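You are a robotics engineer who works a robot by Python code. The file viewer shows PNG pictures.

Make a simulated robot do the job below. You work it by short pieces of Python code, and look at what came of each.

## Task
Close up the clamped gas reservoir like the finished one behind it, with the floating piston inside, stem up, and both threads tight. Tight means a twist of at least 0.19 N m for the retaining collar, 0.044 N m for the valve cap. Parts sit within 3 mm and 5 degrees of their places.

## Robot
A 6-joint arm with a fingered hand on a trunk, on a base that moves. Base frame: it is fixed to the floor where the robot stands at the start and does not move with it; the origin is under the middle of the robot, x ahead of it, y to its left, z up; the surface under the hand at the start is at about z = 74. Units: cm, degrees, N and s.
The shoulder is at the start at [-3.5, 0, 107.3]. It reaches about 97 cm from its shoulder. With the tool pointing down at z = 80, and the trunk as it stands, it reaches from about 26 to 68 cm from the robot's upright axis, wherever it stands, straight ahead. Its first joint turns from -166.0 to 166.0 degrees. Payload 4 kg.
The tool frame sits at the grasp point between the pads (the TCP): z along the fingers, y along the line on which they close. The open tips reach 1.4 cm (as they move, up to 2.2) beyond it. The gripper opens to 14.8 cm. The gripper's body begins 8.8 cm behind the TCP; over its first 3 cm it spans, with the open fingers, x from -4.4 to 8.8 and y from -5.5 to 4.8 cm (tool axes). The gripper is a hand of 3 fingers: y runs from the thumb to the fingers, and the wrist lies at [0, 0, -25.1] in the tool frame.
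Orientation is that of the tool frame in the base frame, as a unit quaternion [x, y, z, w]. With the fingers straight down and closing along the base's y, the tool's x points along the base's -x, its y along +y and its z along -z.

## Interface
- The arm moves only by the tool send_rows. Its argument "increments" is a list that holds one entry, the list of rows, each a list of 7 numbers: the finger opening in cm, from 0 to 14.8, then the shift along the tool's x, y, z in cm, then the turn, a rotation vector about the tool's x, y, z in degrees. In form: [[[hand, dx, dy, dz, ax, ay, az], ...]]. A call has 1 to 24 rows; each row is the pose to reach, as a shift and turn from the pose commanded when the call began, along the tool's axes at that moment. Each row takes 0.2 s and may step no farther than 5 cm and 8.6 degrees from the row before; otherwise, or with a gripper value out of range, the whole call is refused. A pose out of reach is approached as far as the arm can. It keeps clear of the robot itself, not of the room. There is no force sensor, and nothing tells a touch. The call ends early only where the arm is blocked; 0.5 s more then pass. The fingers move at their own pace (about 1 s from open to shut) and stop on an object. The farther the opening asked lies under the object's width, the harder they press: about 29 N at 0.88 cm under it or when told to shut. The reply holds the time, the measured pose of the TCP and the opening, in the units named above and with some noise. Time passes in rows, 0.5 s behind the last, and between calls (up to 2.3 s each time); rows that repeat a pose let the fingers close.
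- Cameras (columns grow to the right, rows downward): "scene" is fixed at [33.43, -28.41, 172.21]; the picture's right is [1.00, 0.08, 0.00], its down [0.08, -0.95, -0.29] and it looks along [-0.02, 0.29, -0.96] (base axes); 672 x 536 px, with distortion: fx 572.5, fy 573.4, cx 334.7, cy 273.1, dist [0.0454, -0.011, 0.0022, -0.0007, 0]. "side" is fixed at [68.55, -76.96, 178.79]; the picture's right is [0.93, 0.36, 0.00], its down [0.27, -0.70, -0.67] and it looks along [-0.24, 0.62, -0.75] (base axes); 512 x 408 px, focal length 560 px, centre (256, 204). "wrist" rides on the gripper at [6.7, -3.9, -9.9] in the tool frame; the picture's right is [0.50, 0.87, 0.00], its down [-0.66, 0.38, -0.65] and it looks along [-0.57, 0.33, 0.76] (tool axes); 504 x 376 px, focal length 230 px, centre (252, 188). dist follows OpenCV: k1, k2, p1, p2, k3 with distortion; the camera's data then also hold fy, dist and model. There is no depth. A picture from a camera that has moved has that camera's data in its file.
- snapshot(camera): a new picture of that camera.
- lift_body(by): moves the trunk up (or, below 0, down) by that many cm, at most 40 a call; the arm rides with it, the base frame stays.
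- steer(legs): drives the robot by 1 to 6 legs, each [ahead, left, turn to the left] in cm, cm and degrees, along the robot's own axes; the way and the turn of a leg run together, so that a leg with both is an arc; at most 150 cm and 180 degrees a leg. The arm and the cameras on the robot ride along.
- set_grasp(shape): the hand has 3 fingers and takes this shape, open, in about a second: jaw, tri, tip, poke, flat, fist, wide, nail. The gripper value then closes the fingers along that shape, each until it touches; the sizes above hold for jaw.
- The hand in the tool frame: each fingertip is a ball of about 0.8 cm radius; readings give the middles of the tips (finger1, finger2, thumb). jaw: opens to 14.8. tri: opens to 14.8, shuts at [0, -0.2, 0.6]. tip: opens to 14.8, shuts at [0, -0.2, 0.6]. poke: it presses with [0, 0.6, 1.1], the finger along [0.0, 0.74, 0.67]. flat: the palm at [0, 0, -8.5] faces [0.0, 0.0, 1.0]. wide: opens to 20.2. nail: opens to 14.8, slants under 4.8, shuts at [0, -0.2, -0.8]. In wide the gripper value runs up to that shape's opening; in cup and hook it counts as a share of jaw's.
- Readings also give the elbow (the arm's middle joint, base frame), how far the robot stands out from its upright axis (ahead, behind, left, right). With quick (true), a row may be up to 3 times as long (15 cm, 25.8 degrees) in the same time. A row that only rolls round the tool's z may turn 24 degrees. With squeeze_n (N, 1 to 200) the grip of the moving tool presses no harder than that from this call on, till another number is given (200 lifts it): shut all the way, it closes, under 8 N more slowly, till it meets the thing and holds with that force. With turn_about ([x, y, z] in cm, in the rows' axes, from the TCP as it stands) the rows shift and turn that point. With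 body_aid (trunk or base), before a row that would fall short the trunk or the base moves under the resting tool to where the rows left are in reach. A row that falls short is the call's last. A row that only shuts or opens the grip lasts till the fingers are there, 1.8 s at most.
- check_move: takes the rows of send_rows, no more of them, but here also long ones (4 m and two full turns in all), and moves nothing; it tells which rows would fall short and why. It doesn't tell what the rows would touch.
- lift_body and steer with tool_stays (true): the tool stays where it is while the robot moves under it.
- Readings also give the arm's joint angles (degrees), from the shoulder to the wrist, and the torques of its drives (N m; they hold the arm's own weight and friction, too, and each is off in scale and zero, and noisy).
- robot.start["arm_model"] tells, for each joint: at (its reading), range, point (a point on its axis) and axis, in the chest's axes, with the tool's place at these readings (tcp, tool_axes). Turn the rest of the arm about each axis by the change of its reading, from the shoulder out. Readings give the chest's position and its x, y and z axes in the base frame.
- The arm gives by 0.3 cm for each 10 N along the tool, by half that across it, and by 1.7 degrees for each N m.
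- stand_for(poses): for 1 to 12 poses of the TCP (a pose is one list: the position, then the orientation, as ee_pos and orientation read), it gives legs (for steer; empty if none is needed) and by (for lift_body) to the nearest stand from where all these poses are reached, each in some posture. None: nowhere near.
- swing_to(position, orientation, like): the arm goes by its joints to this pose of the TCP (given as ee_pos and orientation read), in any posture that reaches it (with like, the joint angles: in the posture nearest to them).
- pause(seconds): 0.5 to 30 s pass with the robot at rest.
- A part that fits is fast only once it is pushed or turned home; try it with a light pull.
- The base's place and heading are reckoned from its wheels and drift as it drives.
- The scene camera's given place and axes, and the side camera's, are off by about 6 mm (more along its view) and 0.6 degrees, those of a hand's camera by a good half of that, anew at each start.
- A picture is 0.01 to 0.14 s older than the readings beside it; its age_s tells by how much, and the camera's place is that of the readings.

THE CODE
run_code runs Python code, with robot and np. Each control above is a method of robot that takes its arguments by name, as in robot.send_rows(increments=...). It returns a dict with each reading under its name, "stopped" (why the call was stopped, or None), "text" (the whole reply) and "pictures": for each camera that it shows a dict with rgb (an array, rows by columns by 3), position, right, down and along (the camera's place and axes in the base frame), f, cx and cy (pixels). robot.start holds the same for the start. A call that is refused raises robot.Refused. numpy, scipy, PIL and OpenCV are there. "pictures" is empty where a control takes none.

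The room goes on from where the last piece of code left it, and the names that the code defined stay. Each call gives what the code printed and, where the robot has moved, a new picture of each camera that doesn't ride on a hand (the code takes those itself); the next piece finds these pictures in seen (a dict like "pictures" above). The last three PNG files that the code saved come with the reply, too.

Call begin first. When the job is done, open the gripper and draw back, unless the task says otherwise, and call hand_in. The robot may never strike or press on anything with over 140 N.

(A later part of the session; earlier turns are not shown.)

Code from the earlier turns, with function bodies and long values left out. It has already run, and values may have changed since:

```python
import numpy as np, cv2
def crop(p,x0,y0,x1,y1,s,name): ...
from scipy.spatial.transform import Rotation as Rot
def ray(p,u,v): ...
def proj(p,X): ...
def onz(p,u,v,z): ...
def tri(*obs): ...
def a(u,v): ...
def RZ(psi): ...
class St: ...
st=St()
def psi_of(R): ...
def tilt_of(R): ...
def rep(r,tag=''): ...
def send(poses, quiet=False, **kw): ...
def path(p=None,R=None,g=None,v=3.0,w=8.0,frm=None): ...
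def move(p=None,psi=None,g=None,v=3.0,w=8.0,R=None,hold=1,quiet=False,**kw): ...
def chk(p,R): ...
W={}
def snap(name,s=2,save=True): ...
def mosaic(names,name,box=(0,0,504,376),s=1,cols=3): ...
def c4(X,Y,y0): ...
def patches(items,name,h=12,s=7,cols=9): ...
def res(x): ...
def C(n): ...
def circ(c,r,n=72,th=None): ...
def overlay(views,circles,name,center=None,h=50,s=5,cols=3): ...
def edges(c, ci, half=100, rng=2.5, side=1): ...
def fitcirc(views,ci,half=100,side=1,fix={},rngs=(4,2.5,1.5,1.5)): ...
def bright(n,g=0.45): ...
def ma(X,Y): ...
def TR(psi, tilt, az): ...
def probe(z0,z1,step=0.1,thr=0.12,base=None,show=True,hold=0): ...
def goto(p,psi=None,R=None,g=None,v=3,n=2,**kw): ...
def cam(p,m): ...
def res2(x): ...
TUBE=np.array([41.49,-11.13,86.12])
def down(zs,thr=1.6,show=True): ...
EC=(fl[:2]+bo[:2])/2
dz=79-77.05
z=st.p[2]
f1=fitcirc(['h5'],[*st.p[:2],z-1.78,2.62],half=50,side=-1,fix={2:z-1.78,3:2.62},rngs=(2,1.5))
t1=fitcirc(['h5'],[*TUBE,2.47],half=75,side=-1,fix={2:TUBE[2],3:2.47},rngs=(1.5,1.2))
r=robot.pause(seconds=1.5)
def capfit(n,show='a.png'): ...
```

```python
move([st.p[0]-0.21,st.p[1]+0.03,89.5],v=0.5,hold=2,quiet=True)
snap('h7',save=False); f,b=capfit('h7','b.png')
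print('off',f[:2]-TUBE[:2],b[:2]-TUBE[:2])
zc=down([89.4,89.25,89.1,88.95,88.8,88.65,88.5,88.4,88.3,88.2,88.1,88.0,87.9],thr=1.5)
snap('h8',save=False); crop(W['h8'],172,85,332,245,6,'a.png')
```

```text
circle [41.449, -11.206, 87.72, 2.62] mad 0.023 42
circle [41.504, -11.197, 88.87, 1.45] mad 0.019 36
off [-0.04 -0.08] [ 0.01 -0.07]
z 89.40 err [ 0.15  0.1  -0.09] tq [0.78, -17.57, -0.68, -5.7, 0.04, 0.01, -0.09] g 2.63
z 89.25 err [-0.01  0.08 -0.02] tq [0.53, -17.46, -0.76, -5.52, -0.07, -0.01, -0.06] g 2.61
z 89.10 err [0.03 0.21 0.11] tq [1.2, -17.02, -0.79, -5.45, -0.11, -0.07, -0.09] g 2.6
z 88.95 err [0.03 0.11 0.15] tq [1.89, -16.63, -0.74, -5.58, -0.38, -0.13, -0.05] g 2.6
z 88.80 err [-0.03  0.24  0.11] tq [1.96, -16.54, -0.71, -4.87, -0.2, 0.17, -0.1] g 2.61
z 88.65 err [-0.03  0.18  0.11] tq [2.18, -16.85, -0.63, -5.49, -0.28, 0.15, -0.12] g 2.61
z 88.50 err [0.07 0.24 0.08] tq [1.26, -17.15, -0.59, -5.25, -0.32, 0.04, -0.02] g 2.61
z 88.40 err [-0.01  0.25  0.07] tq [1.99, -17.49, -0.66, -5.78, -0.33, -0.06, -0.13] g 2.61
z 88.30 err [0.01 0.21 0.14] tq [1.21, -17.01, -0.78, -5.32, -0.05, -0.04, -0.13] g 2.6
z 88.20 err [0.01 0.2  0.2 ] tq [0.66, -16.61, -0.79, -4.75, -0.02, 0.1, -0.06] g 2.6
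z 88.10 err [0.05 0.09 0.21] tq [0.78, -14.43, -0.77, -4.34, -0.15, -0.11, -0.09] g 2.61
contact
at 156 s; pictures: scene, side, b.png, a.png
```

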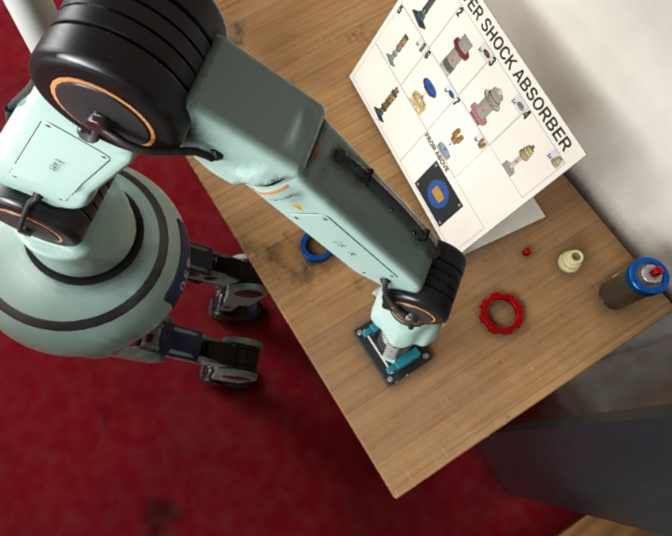

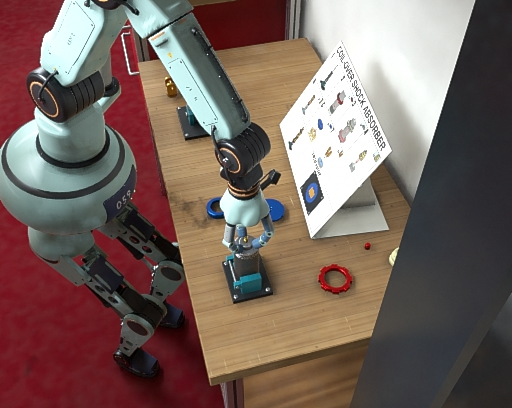

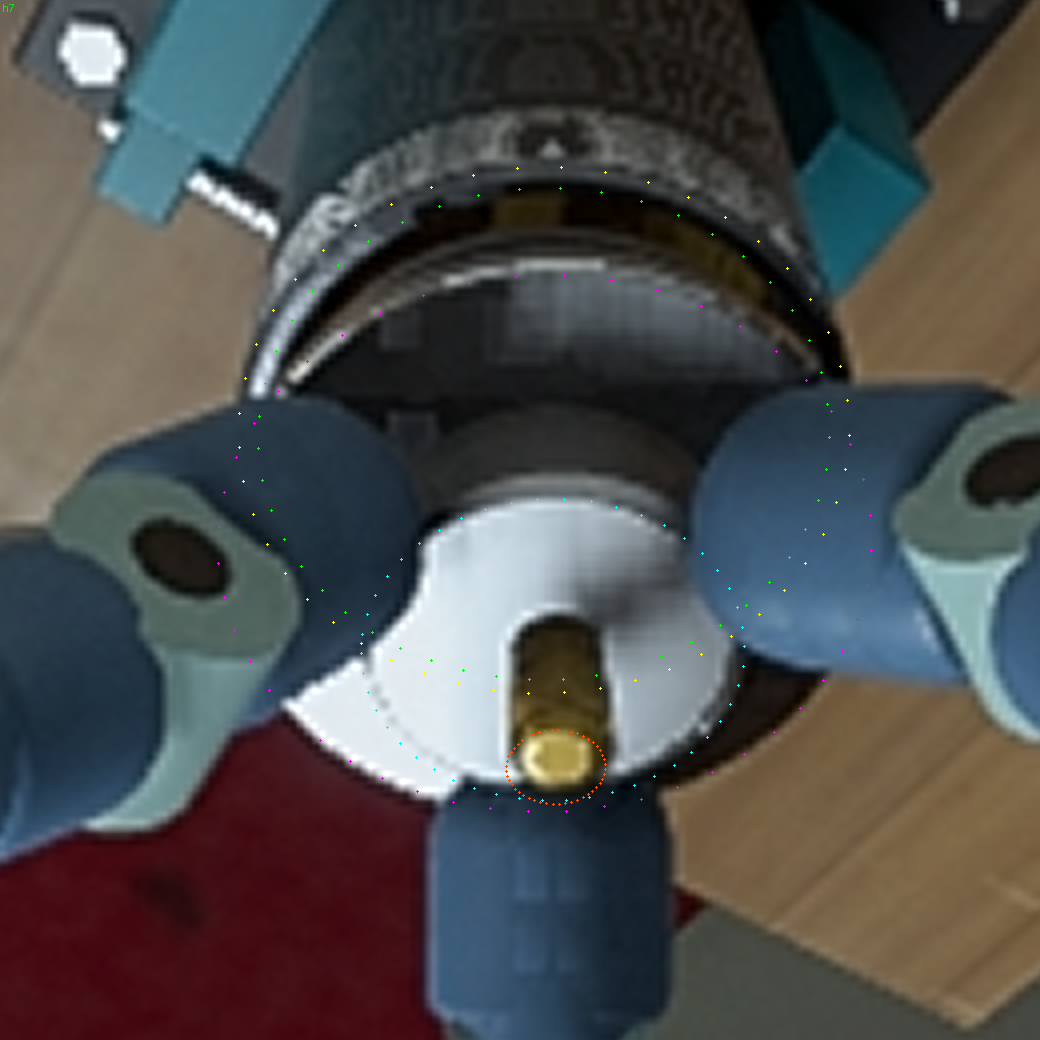

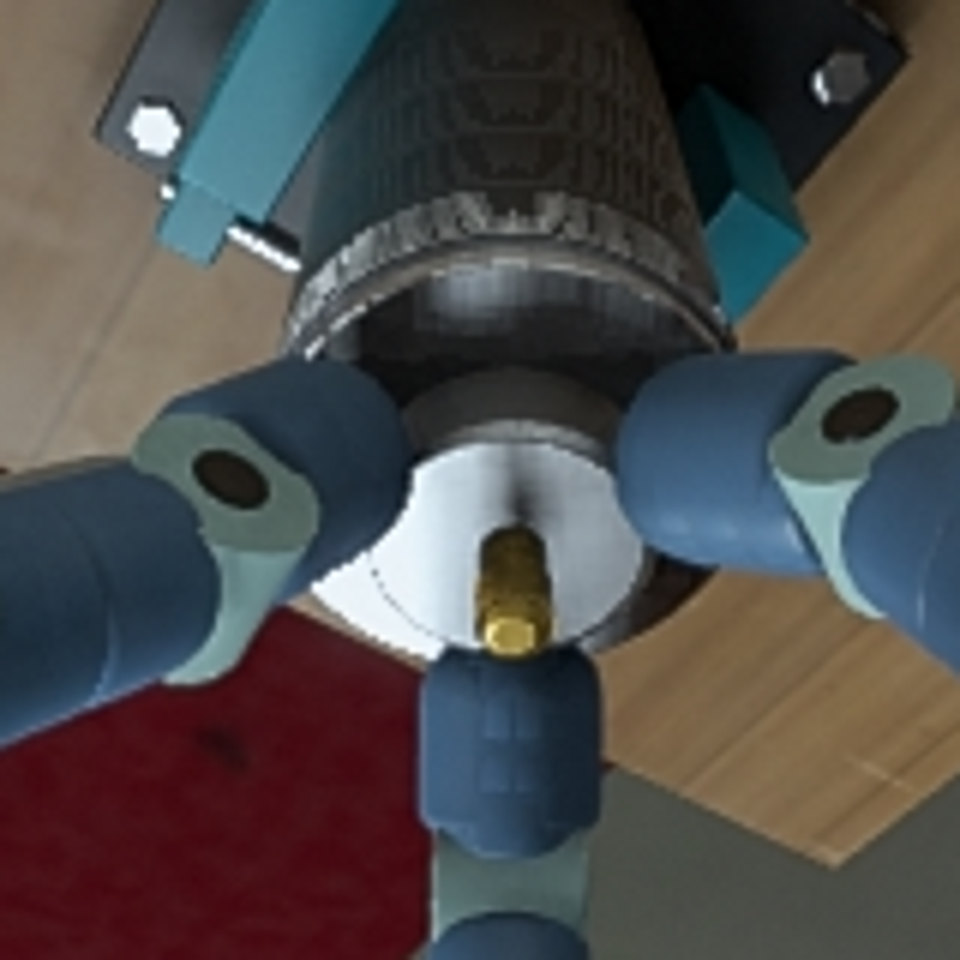

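```python
move(g=4.5,hold=3,quiet=True)
move([*TUBE[:2],90.5],v=1,g=4.5,quiet=True)
move(g=9,hold=2,quiet=True)
JN=[]
for psi in (-140,-200,-260,-80,-20,40):
    if psi==-80: move(psi=-170,w=20,quiet=True)
    move(psi=psi,w=20,hold=3,quiet=True); snap('j%d'%psi,save=False); JN.append('j%d'%psi)
fl=fitcirc(JN,[*TUBE[:2],86.42,2.62],half=100,rngs=(1.5,1.2))
bo=fitcirc(JN,[*TUBE[:2],87.57,1.45],half=180,rngs=(1.5,1.2))
overlay(JN,[fl,bo,[*bo[:2],88.8,.35]],'a.png',h=52,s=5)
```

```text
circle [41.492, -11.14, 86.427, 2.64] mad 0.027 226
circle [41.476, -11.139, 87.578, 1.41] mad 0.024 318
at 169 s; pictures: scene, side, a.png
```

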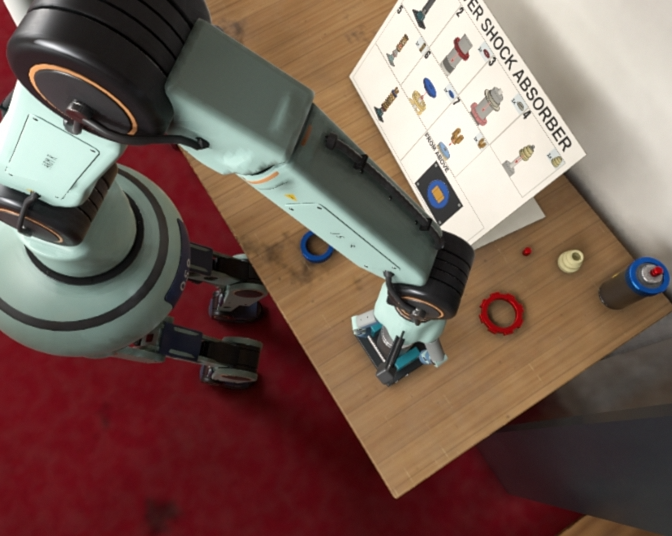

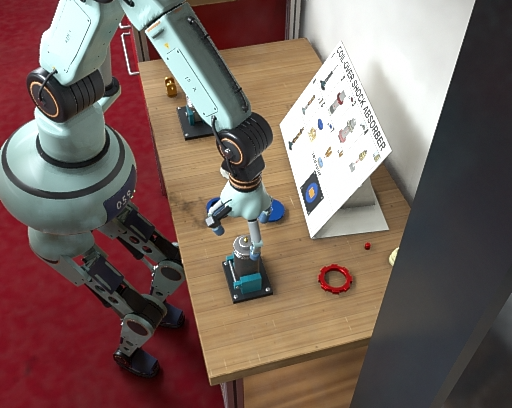

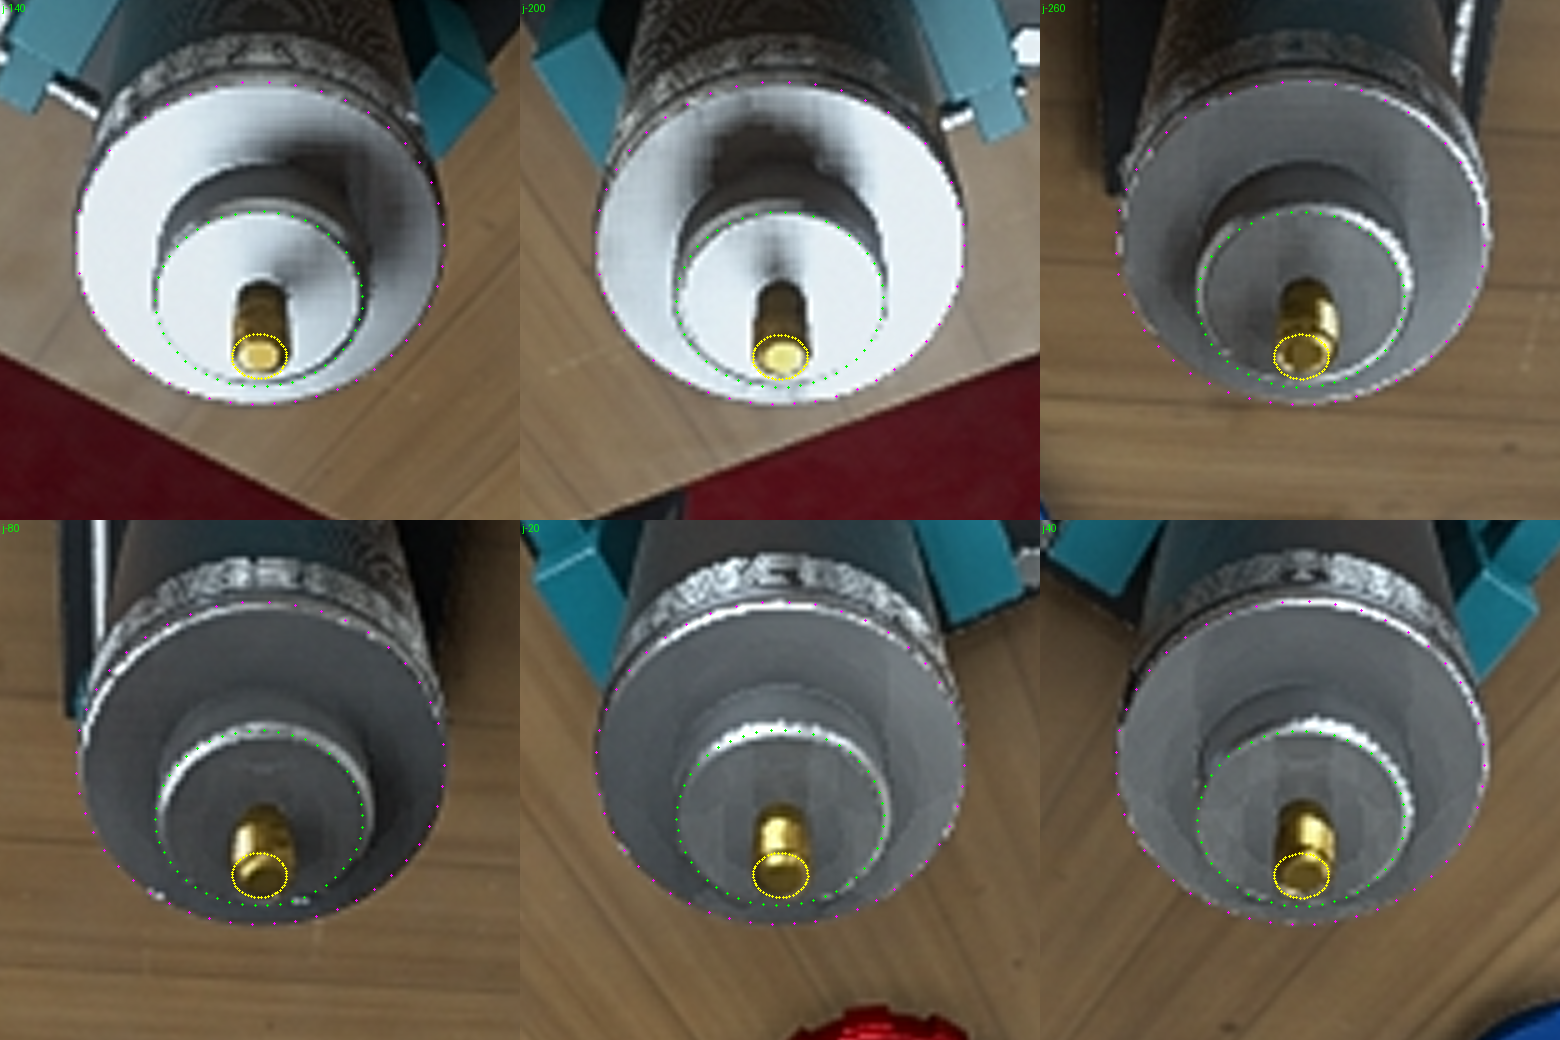

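```python
TUBE=np.array([41.485,-11.14,86.12])
move([*TUBE[:2],94],quiet=True)
print(chk([27.4,5.7,75.7],RZ(60)))
move([27.4,5.7,94],psi=0,quiet=True)
move([27.4,5.7,81],hold=3); snap('k0',save=False)
move(psi=60,w=15,hold=3); snap('k60',save=False)
move(psi=-120+180-90,w=15,hold=1,quiet=True)
move(psi=-120,w=15,hold=3); snap('k-120',save=False)
KN=['k0','k60','k-120']
co=fitcirc(KN,[27.4,5.68,75.45,2.95],half=100,rngs=(2.5,1.5,1.2))
ci=fitcirc(KN,[27.4,5.68,75.45,2.0],half=100,side=-1,rngs=(2.5,1.5,1.2))
overlay(KN,[co,ci,[*co[:2],74.05,3.0]],'a.png',h=58,s=4.5)
print(st.last['text'])
```

```text
every row is in reach
fingertips at the last pose, as now bent (base frame): [[22.8, 3.1, 75.1], [27.3, 11.1, 75.1], [32.0, 3.2, 75.1]]
 t 174.1 pos [27.43, 5.74, 81.05] err [0.03 0.04 0.05] psi 0.0 rerr [-0.23 -0.11  0.  ] g 8.96 
 t 175.6 pos [27.44, 5.77, 81.05] err [0.04 0.07 0.05] psi 60.2 rerr [0.   0.   0.16] g 8.96 
 t 179.3 pos [27.47, 5.76, 81.02] err [0.07 0.06 0.02] psi -120.0 rerr [-0.2  -0.11  0.  ] g 8.96 
circle [27.397, 5.636, 75.234, 2.948] mad 0.024 115
circle [27.363, 5.68, 75.268, 2.089] mad 0.021 106
time: 179.3
ee_pos: [27.47, 5.76, 81.02]
orientation: [0.866, 0.5, 0.0, 0.002]
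grip_width: 8.96
shape: jaw
fingertips: [[4.7, 2.67, 0.64], [-4.56, 2.69, 0.57], [0.0, -5.31, 0.64]]
joint angles: [-10.9, 17.2, 0.0, 140.8, -9.3, 12.6, 49.8]
joint torques: [-0.23, -13.9, -0.75, -2.43, 0.04, 0.0, -0.11]
elbow: [16.65, 2.86, 139.01]
joints allow a turn about the tool's z of: [120.0, -220.0]
trunk travel left (down, up): [-22.5, 9.2]
robot x, y, heading: [0.08, -0.07, 0.1]
stands out: [34.8, 30.2, 35.1, 26.0]
chest position: [-6.42, 0.03, 107.76]
chest axes: [[0.9857, 0.0, -0.1686], [0.0, 1.0, 0.0], [0.1686, 0.0, 0.9857]]
at 179 s; pictures: scene, side, a.png
```

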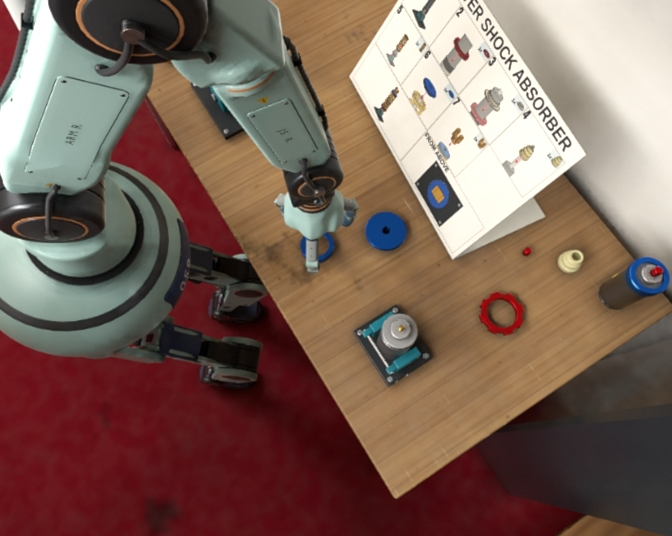

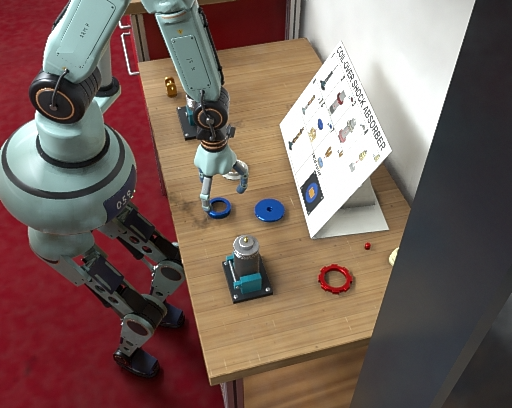

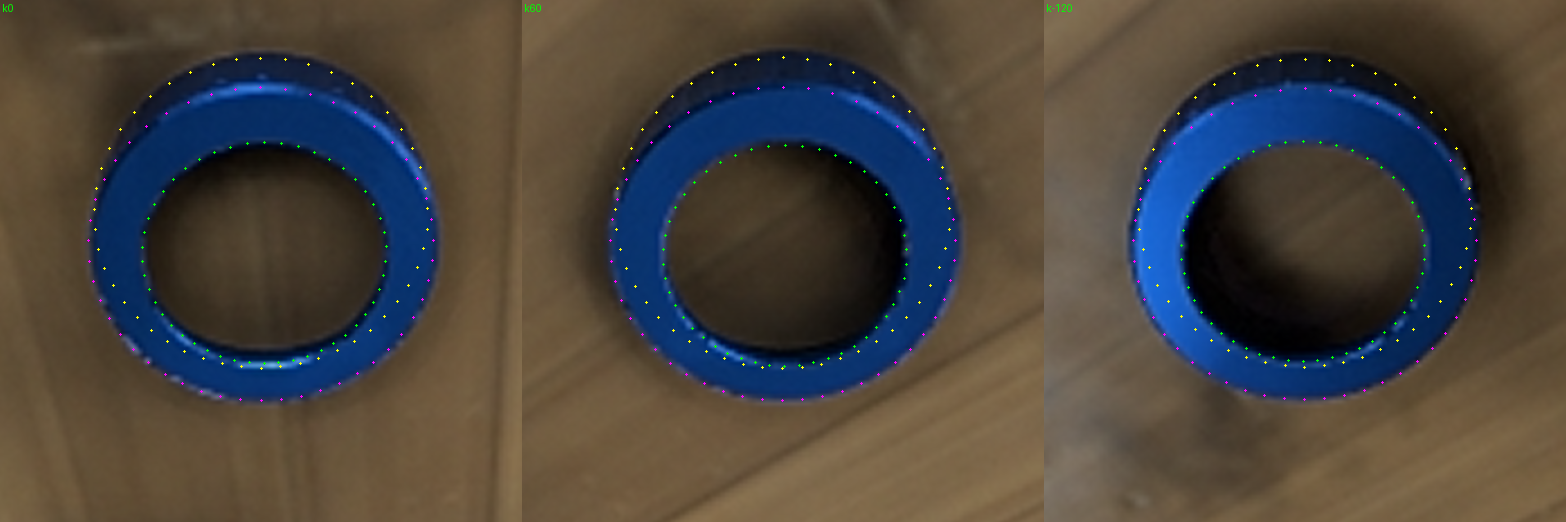

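```python
CO=np.array([27.39,5.66])
move(psi=-30,w=20,quiet=True); move(psi=60,w=20,quiet=True)
move([*CO,76.3],g=7.6,v=1.5,hold=2,quiet=True)
down([76.1,75.9,75.75,75.62])
snap('k1',save=False)
r=move(g=5.3,hold=5,squeeze_n=200); print(r['fingertips'],r['joint torques'])
snap('k2',save=False)
r=move([*CO,78],v=0.5,hold=2); print(r['fingertips'])
snap('k3',save=False)
mosaic(['k1','k2','k3'],'a.png',(162,90,342,250),2.9)
```

```text
z 76.10 err [-0.08  0.11  0.06] tq [-0.27, -15.2, -0.86, -1.85, -0.1, 0.03, -0.05] g 7.58
z 75.90 err [-0.07  0.19 -0.11] tq [-0.25, -15.43, -0.65, -1.62, -0.04, 0.0, -0.05] g 7.58
z 75.75 err [-0.11  0.08 -0.1 ] tq [-0.15, -15.4, -0.81, -1.7, -0.03, -0.02, -0.03] g 7.58
z 75.62 err [0.08 0.14 0.09] tq [-0.16, -14.95, -0.5, -1.78, 0.01, 0.1, -0.09] g 7.58
 t 187.6 pos [27.46, 5.8, 75.71] err [0.07 0.14 0.09] psi 59.7 rerr [-0.21  0.14 -0.25] g 5.71 
[[3.01, 1.72, 0.54], [-3.14, 1.67, 0.5], [0.02, -3.52, 0.57]] [-0.35, -15.64, -0.7, -1.37, -0.02, 0.04, -0.08]
 t 189.1 pos [27.3, 5.81, 78.03] err [-0.09  0.15  0.03] psi 59.7 rerr [-0.21  0.14 -0.25] g 5.71 
[[3.01, 1.72, 0.54], [-3.14, 1.67, 0.5], [0.02, -3.52, 0.57]]
at 189 s; pictures: scene, side, a.png
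```

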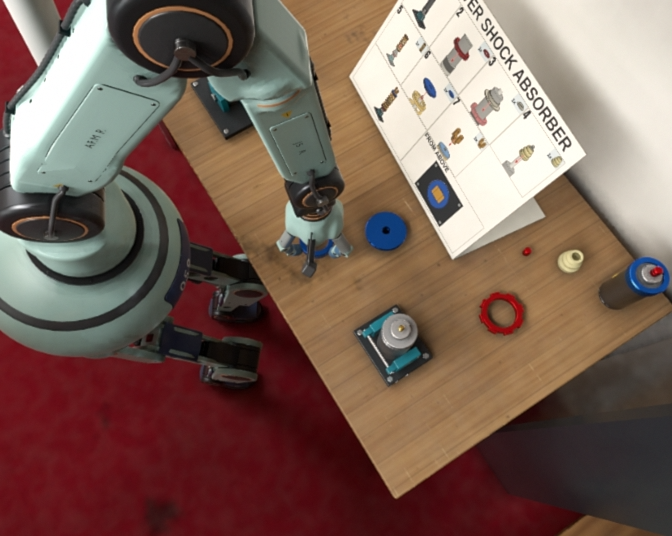

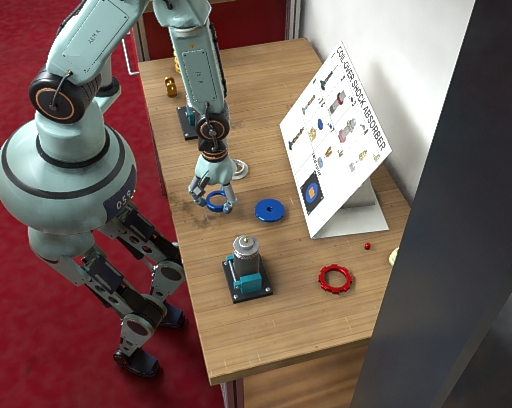

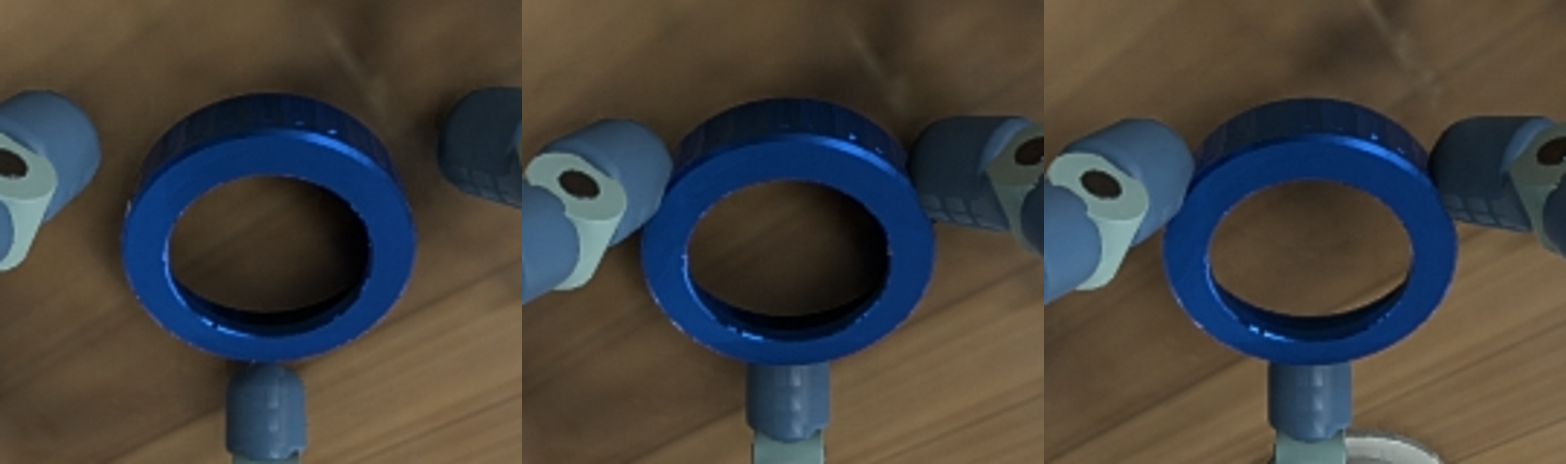

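```python
move([*CO,93],v=2,quiet=True)
move([*TUBE[:2],93],v=2,quiet=True)
r=move([*TUBE[:2],89.0],v=0.7,hold=3); print(r['text'])
p=snap('k4',save=False); z=st.p[2]
def colfit(n,show='a.png',dz=-0.33):
    p=W[n]; z=p['cp'][2]
    a_=fitcirc([n],[*p['cp'][:2],z+dz,2.96],half=90,fix={3:2.96},rngs=(3,2,1.2))
    b_=fitcirc([n],[*p['cp'][:2],z+dz,2.09],half=110,side=-1,fix={3:2.09,2:a_[2]},rngs=(3,2,1.2))
    if show: overlay([n],[a_,b_,[*TUBE[:2],87.58,1.41],[*TUBE[:2],88.8,.35],[*TUBE[:2],86.43,2.64]],show,h=75,s=7,cols=1)
    return a_,b_
a_,b_=colfit('k4')
colfit('k3',None)
```

```text
t 195.6 pos [41.5, -11.02, 88.88] err [ 0.02  0.12 -0.12] psi 59.7 rerr [-0.21  0.14 -0.25] g 5.72 
time: 195.6
ee_pos: [41.5, -11.02, 88.88]
orientation: [-0.498, 0.867, -0.001, -0.002]
grip_width: 5.72
shape: jaw
fingertips: [[3.01, 1.72, 0.54], [-3.14, 1.67, 0.5], [0.02, -3.52, 0.57]]
joint angles: [14.2, 19.3, 0.0, 111.6, 3.3, 39.9, -166.3]
joint torques: [0.84, -17.82, -0.72, -5.65, 0.01, 0.01, -0.07]
elbow: [17.44, -3.83, 138.49]
joints allow a turn about the tool's z of: [340.0, 0.0]
trunk travel left (down, up): [-22.5, 9.2]
robot x, y, heading: [0.08, -0.07, 0.1]
stands out: [48.4, 30.2, 35.1, 26.0]
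chest position: [-6.42, 0.03, 107.76]
chest axes: [[0.9857, 0.0, -0.1686], [0.0, 1.0, 0.0], [0.1686, 0.0, 0.9857]]
circle [41.471, -11.012, 88.67, 2.96] mad 0.010 37
circle [41.484, -11.055, 88.67, 2.09] mad 0.014 40
circle [27.384, 5.702, 77.745, 2.96] mad 0.018 37
circle [27.386, 5.671, 77.745, 2.09] mad 0.017 41
at 196 s; pictures: scene, side, a.png
```

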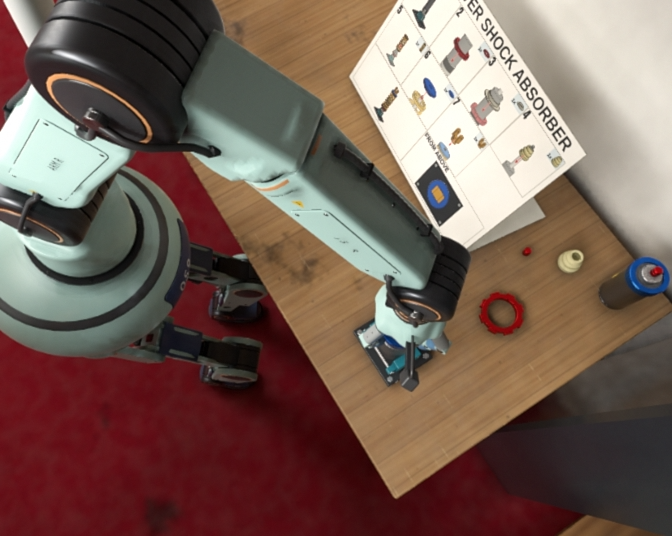

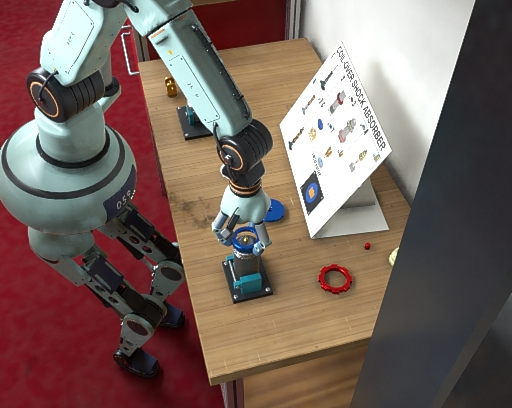

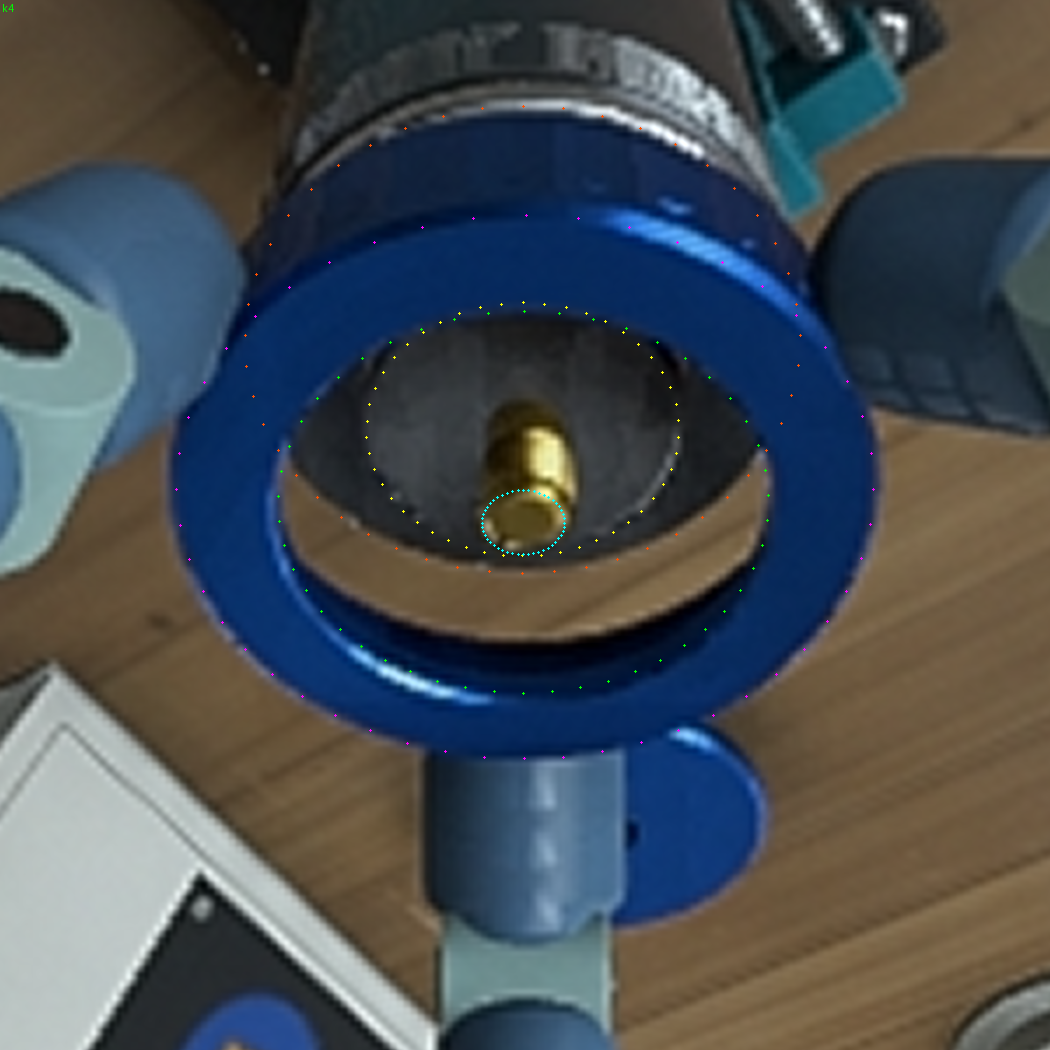

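```python
move([TUBE[0],TUBE[1]-0.04,88.6],v=0.5,hold=1,quiet=True)
zc=down([88.5,88.35,88.2,88.1,88.0,87.9,87.8,87.7,87.6,87.5,87.4,87.3,87.2,87.1,87.0],thr=1.4)
p=snap('k5',save=False); colfit('k5')
```

```text
z 88.50 err [0.04 0.22 0.14] tq [0.78, -17.62, -0.6, -5.67, -0.01, 0.02, -0.09] g 5.72
z 88.35 err [0.01 0.07 0.02] tq [0.6, -17.49, -0.69, -5.37, -0.02, -0.05, -0.08] g 5.72
z 88.20 err [-0.03  0.17  0.04] tq [0.86, -17.47, -0.77, -5.35, 0.02, -0.05, -0.08] g 5.72
z 88.10 err [-0.03  0.17  0.14] tq [0.57, -17.59, -0.54, -5.6, -0.02, 0.02, -0.08] g 5.72
z 88.00 err [0.02 0.1  0.01] tq [0.61, -17.37, -0.52, -5.36, 0.0, -0.04, -0.1] g 5.72
z 87.90 err [-0.05  0.1   0.14] tq [0.59, -17.48, -0.64, -5.42, -0.02, -0.08, -0.08] g 5.72
z 87.80 err [-0.06  0.19 -0.05] tq [0.61, -17.9, -0.8, -5.58, 0.12, -0.1, -0.09] g 5.72
z 87.70 err [-0.1   0.14 -0.09] tq [0.39, -18.38, -0.7, -5.87, 0.21, -0.21, -0.1] g 5.72
z 87.60 err [-0.09  0.13  0.  ] tq [0.01, -17.93, -0.87, -6.81, 0.17, -0.45, -0.07] g 5.72
z 87.50 err [-0.09  0.13  0.08] tq [0.99, -17.16, -0.58, -5.13, 0.18, -0.27, -0.14] g 5.71
z 87.40 err [0.04 0.15 0.31] tq [0.6, -15.84, -0.85, -4.54, 0.09, -0.03, -0.12] g 5.71
contact
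circle [41.453, -11.077, 87.147, 2.96] mad 0.018 36
circle [41.447, -11.113, 87.147, 2.09] mad 0.019 44
at 201 s; pictures: scene, side, a.png
```

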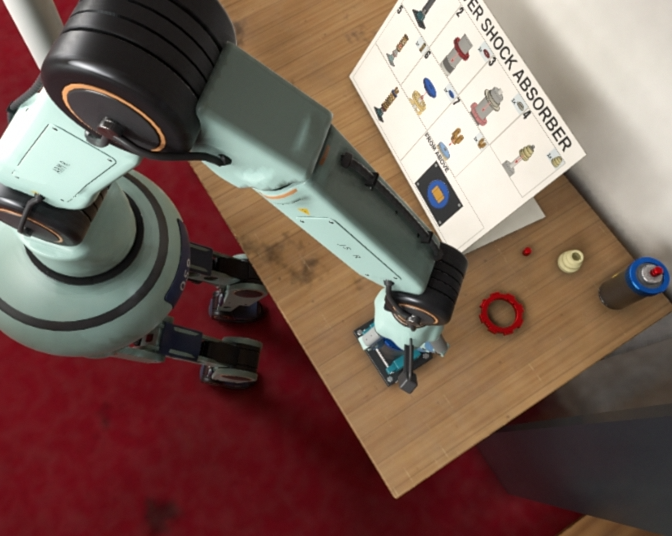

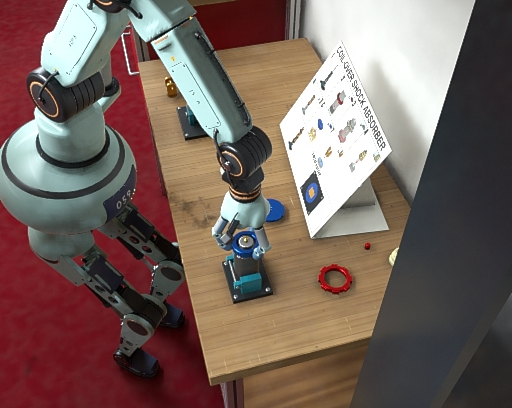

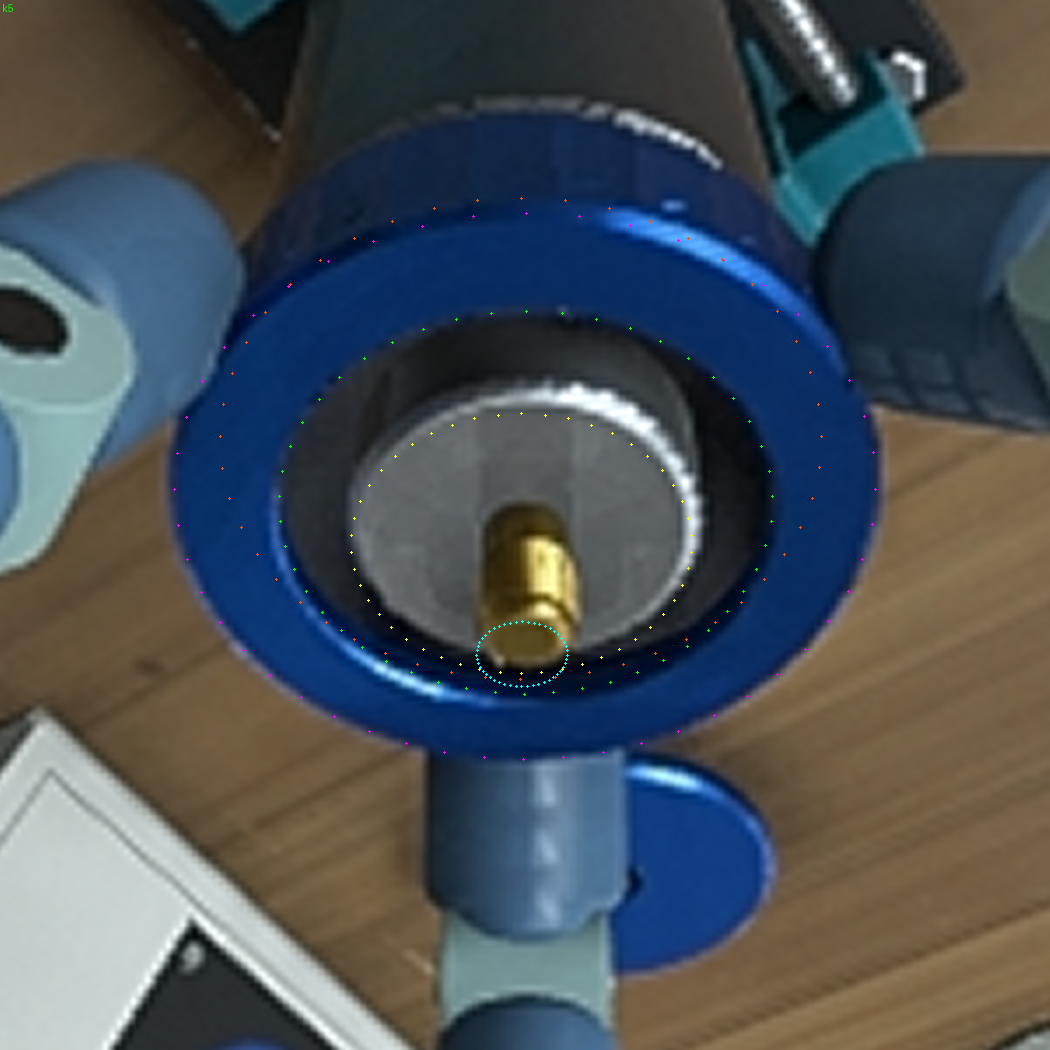

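```python
st.psi=60.
def turn(dpsi,dz=0,w=10,show=True):
    # clockwise for dpsi>0 ; pure roll, then reading
    st.psi-=dpsi
    r=move([st.p[0],st.p[1],st.p[2]+dz],psi=st.psi,w=w if dz==0 else 8,hold=0,quiet=True)
    R=Rot.from_quat(r['orientation']); re=np.degrees((R*st.R.inv()).as_rotvec())
    if show: print('psi %.0f z %.2f'%(st.psi,st.p[2]),'err',np.array(r['ee_pos'])-st.p,'rerr',re,'tq',r['joint torques'],'g',r['grip_width'])
    return r
CS=[]
for i in range(21):
    r=turn(15,dz=-0.006)
    if i%4==0: snap('c%d'%i,save=False); CS.append('c%d'%i)
    if r['joint torques'][6]>0.12: print('resistance'); break
snap('c_end',save=False)
mosaic(CS[:5]+['c_end'],'a.png',(162,80,342,250),2.9)
```

```text
psi 45 z 87.39 err [0.02 0.15 0.31] rerr [-0.11 -0.04  0.28] tq [0.58, -15.66, -0.62, -4.63, 0.04, -0.33, -0.03] g 5.69
psi 30 z 87.39 err [0.02 0.16 0.31] rerr [-0.33 -0.09  0.38] tq [0.61, -15.32, -0.71, -4.67, 0.05, -0.25, -0.04] g 5.7
psi 15 z 87.38 err [0.02 0.17 0.31] rerr [ 0.13 -0.1   0.29] tq [0.78, -15.82, -0.68, -4.82, 0.24, -0.53, -0.05] g 5.7
psi 0 z 87.38 err [0.01 0.18 0.31] rerr [ 0.   -0.23  0.23] tq [0.75, -15.18, -0.72, -4.47, 0.05, -0.23, -0.04] g 5.7
psi -15 z 87.37 err [0.01 0.19 0.31] rerr [-0.04 -0.34  0.3 ] tq [0.42, -15.23, -0.64, -4.5, 0.09, -0.21, -0.05] g 5.7
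psi -30 z 87.36 err [-0.03  0.22  0.18] rerr [0.   0.   0.09] tq [0.62, -15.58, -0.81, -4.34, 0.13, -0.3, -0.04] g 5.7
psi -45 z 87.36 err [-0.03  0.23  0.17] rerr [-0.04 -0.11  0.23] tq [0.66, -15.61, -0.58, -4.38, 0.11, -0.23, -0.03] g 5.7
psi -60 z 87.35 err [-0.02  0.24  0.18] rerr [ 0.04 -0.16  0.25] tq [0.62, -15.56, -0.79, -4.18, 0.12, -0.18, -0.01] g 5.7
psi -75 z 87.35 err [-0.02  0.25  0.17] rerr [ 0.09 -0.07  0.11] tq [0.87, -15.8, -0.68, -4.24, 0.09, -0.17, -0.03] g 5.7
psi -90 z 87.34 err [0.01 0.25 0.17] rerr [ 0.16 -0.32  0.24] tq [0.55, -15.49, -0.7, -4.45, 0.03, -0.22, -0.04] g 5.7
psi -105 z 87.33 err [0.02 0.13 0.18] rerr [ 0.07 -0.09  0.05] tq [2.02, -15.71, -0.76, -4.57, -0.22, -0.32, -0.04] g 5.72
psi -120 z 87.33 err [0.05 0.15 0.16] rerr [ 0.27 -0.24  0.16] tq [1.06, -15.72, -0.52, -4.47, 0.05, -0.34, -0.06] g 5.72
psi -135 z 87.32 err [0.05 0.13 0.16] rerr [ 0.15 -0.06  0.18] tq [2.18, -15.48, -0.72, -3.99, -0.22, -0.12, -0.04] g 5.69
psi -150 z 87.32 err [0.06 0.12 0.14] rerr [0.19 0.17 0.27] tq [0.76, -15.27, -0.82, -4.28, -0.1, -0.03, -0.06] g 5.69
psi -165 z 87.31 err [0.08 0.1  0.15] rerr [ 0.14 -0.21  0.17] tq [0.46, -15.38, -0.75, -4.24, 0.12, -0.16, -0.04] g 5.69
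psi -180 z 87.30 err [-0.02  0.13  0.35] rerr [ 0.   -0.23  0.34] tq [1.14, -15.43, -0.76, -3.31, 0.02, 0.22, -0.01] g 5.69
psi -195 z 87.30 err [-0.02  0.11  0.34] rerr [-0.01 -0.11  0.18] tq [0.9, -15.27, -0.83, -3.49, 0.04, 0.2, -0.04] g 5.69
psi -210 z 87.29 err [-0.02  0.1   0.35] rerr [-0.06 -0.22  0.34] tq [0.94, -15.45, -0.86, -4.11, 0.08, -0.1, 0.0] g 5.69
psi -225 z 87.29 err [-0.02  0.09  0.33] rerr [-0.15 -0.06  0.23] tq [0.83, -15.71, -0.83, -4.4, 0.15, -0.24, -0.01] g 5.69
psi -240 z 87.28 err [-0.02  0.12  0.34] rerr [-0.13 -0.45  0.25] tq [-0.77, -15.33, -0.82, -4.31, 0.36, -0.05, -0.06] g 5.7
psi -255 z 87.27 err [-0.02  0.12  0.35] rerr [0.16 0.02 0.11] tq [0.93, -14.57, -0.83, -3.96, 0.07, 0.26, -0.03] g 5.64
at 217 s; pictures: scene, side, a.png
```

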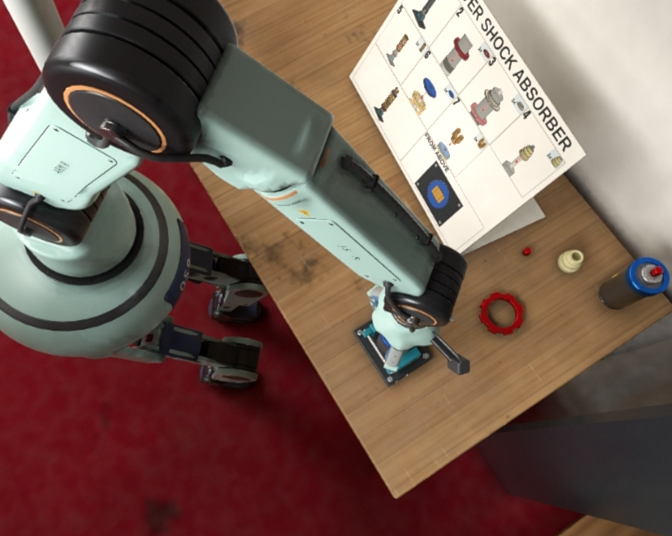

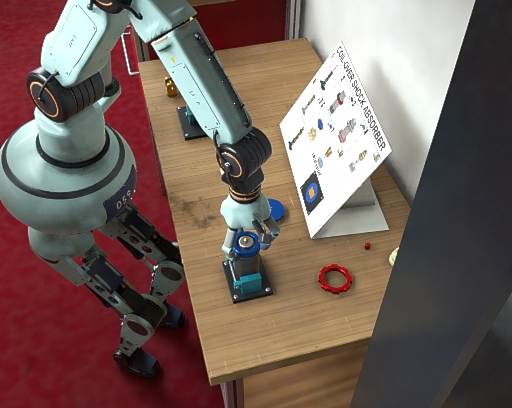

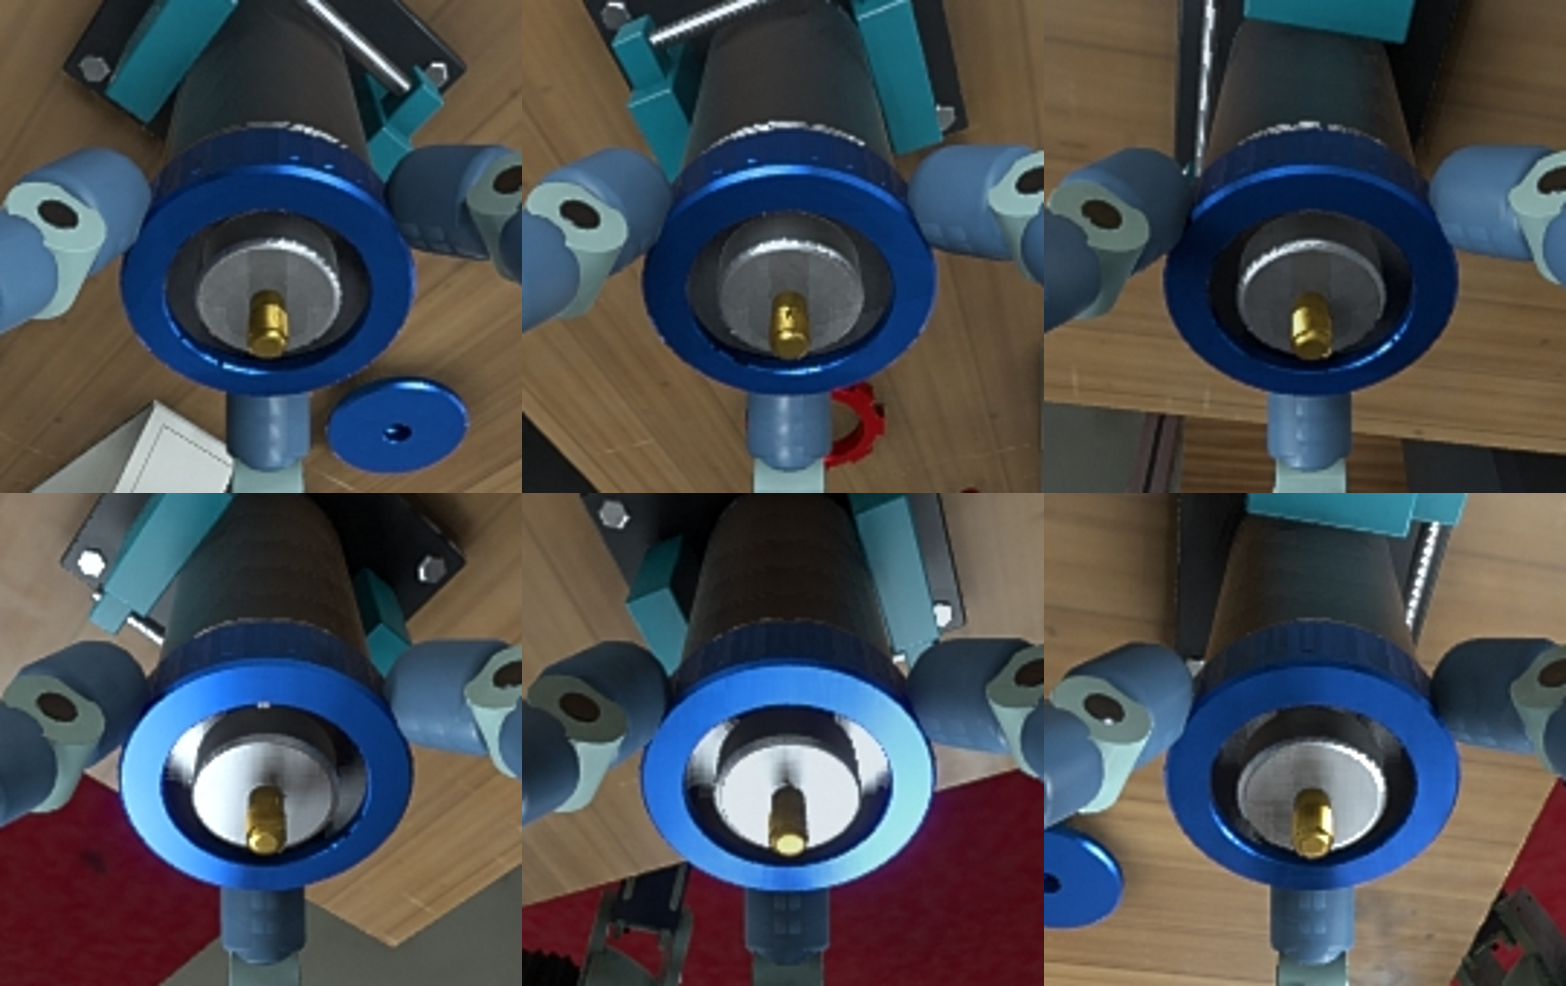

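```python
for z in (87.4,87.5,87.6):
    r=move([st.p[0],st.p[1],z],hold=0,quiet=True); print(z,r['ee_pos'],r['joint torques'])
move([st.p[0],st.p[1],87.42],quiet=True)
def regrip(gopen,gclose,z,psi0=60,**kw):
    move(g=gopen,hold=3,quiet=True)
    move([TUBE[0],TUBE[1],z],hold=0,quiet=True)
    while st.psi<psi0:
        st.psi=min(psi0,st.psi+160); move(psi=st.psi,w=22,hold=0,quiet=True)
    move(hold=1,quiet=True)
    snap('rg',save=False)
    r=move(g=gclose,hold=4,quiet=True,**kw); print('regrip',r['grip_width'],r['fingertips'],r['joint torques'])
regrip(7.6,5.1,87.2)
colfit('rg')
move([st.p[0],st.p[1],87.15],quiet=True)
for i in range(21):
    r=turn(15,dz=-0.006)
    if r['joint torques'][6]>0.12: print('resistance'); break
snap('c_end',save=False); colfit('c_end','b.png')
```

```text
87.4 [41.46, -11.04, 87.64] [-0.81, -16.51, -0.74, -4.84, 0.37, 0.17, -0.04]
87.5 [41.47, -11.06, 87.66] [0.35, -17.02, -0.72, -5.16, 0.21, -0.05, -0.08]
87.6 [41.47, -11.07, 87.69] [0.73, -17.95, -0.8, -6.06, 0.2, -0.1, -0.09]
regrip 5.67 [[3.04, 1.61, 0.5], [-3.04, 1.74, 0.52], [-0.09, -3.45, 0.52]] [0.38, -18.57, -0.59, -5.83, 0.04, -0.02, -0.13]
circle [42.358, -8.43, 84.112, 2.96] mad 0.019 21
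circle [41.445, -11.382, 84.112, 2.09] mad 0.016 16
psi 45 z 87.14 err [ 0.08  0.15 -0.07] rerr [ 0.11  0.04 -0.23] tq [0.75, -17.88, -0.65, -5.41, -0.02, 0.03, 0.0] g 5.64
psi 30 z 87.14 err [ 0.08  0.15 -0.07] rerr [0.   0.   0.02] tq [0.56, -17.39, -0.67, -5.35, 0.02, 0.07, -0.04] g 5.64
psi 15 z 87.13 err [ 0.08  0.15 -0.07] rerr [-0.1  -0.13  0.06] tq [0.77, -17.42, -0.77, -5.32, 0.02, 0.02, -0.06] g 5.64
psi 0 z 87.13 err [ 0.08  0.14 -0.08] rerr [-0.11 -0.11 -0.11] tq [0.86, -17.35, -0.81, -5.35, 0.05, 0.12, -0.09] g 5.64
psi -15 z 87.12 err [ 0.08  0.14 -0.07] rerr [-0.11  0.01 -0.06] tq [0.66, -17.31, -0.67, -5.47, 0.06, 0.14, -0.04] g 5.64
psi -30 z 87.11 err [ 0.08  0.14 -0.07] rerr [-0.25 -0.05 -0.13] tq [0.84, -17.38, -0.61, -5.32, 0.06, 0.13, -0.05] g 5.64
psi -45 z 87.11 err [-0.05  0.07 -0.02] rerr [-0.11  0.04  0.08] tq [1.01, -17.29, -0.79, -5.46, 0.12, 0.14, -0.05] g 5.64
psi -60 z 87.10 err [-0.05  0.06 -0.01] rerr [-0.1   0.06 -0.  ] tq [0.73, -17.24, -0.78, -5.59, 0.11, 0.08, -0.07] g 5.64
psi -75 z 87.10 err [-0.05  0.06 -0.02] rerr [-0.16 -0.02 -0.21] tq [0.69, -17.26, -0.59, -5.28, 0.1, 0.08, -0.02] g 5.64
psi -90 z 87.09 err [-0.05  0.06 -0.01] rerr [-0.08  0.08 -0.16] tq [0.75, -17.48, -0.73, -5.37, 0.13, 0.03, -0.04] g 5.64
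psi -105 z 87.08 err [-0.05  0.05 -0.01] rerr [-0.07  0.09  0.05] tq [0.7, -17.4, -0.68, -4.99, 0.13, -0.06, -0.05] g 5.64
psi -120 z 87.08 err [-0.05  0.05 -0.04] rerr [0.1  0.06 0.  ] tq [0.81, -16.77, -0.63, -4.65, 0.08, 0.03, -0.07] g 5.64
psi -135 z 87.07 err [-0.05  0.07 -0.01] rerr [ 0.06  0.15 -0.18] tq [-0.62, -17.83, -0.75, -4.71, 0.33, 0.2, -0.05] g 5.64
psi -150 z 87.07 err [-0.05  0.05 -0.03] rerr [0.11 0.03 0.13] tq [0.51, -16.54, -0.74, -4.71, 0.12, 0.03, -0.02] g 5.64
psi -165 z 87.06 err [-0.02  0.09 -0.04] rerr [ 0.1   0.13 -0.05] tq [0.35, -16.08, -0.72, -4.92, 0.41, 0.14, -0.07] g 5.64
psi -180 z 87.05 err [-0.05  0.07 -0.04] rerr [ 0.11 -0.11 -0.  ] tq [0.65, -16.46, -0.63, -4.41, 0.1, 0.03, -0.04] g 5.62
psi -195 z 87.05 err [-0.06  0.08 -0.04] rerr [ 0.11 -0.01 -0.29] tq [0.67, -16.28, -0.75, -4.57, 0.03, 0.2, -0.08] g 5.62
psi -210 z 87.04 err [-0.05  0.09 -0.05] rerr [ 0.    0.   -0.27] tq [0.71, -16.34, -0.77, -4.23, 0.0, 0.08, -0.03] g 5.67
psi -225 z 87.04 err [-0.05  0.09 -0.05] rerr [ 0.06 -0.15 -0.03] tq [0.62, -16.13, -0.77, -4.41, 0.05, 0.01, -0.05] g 5.67
psi -240 z 87.03 err [-0.05  0.1  -0.05] rerr [ 0.    0.   -0.16] tq [0.66, -16.09, -0.66, -4.4, -0.02, 0.06, -0.08] g 5.67
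psi -255 z 87.02 err [-0.05  0.1  -0.05] rerr [-0.07 -0.09 -0.3 ] tq [0.56, -16.08, -0.75, -4.35, -0.02, 0.08, -0.07] g 5.67
circle [42.411, -12.218, 87.699, 2.96] mad 0.022 14
circle [41.604, -11.315, 87.699, 2.09] mad 0.014 17
at 243 s; pictures: scene, side, a.png, b.png
```

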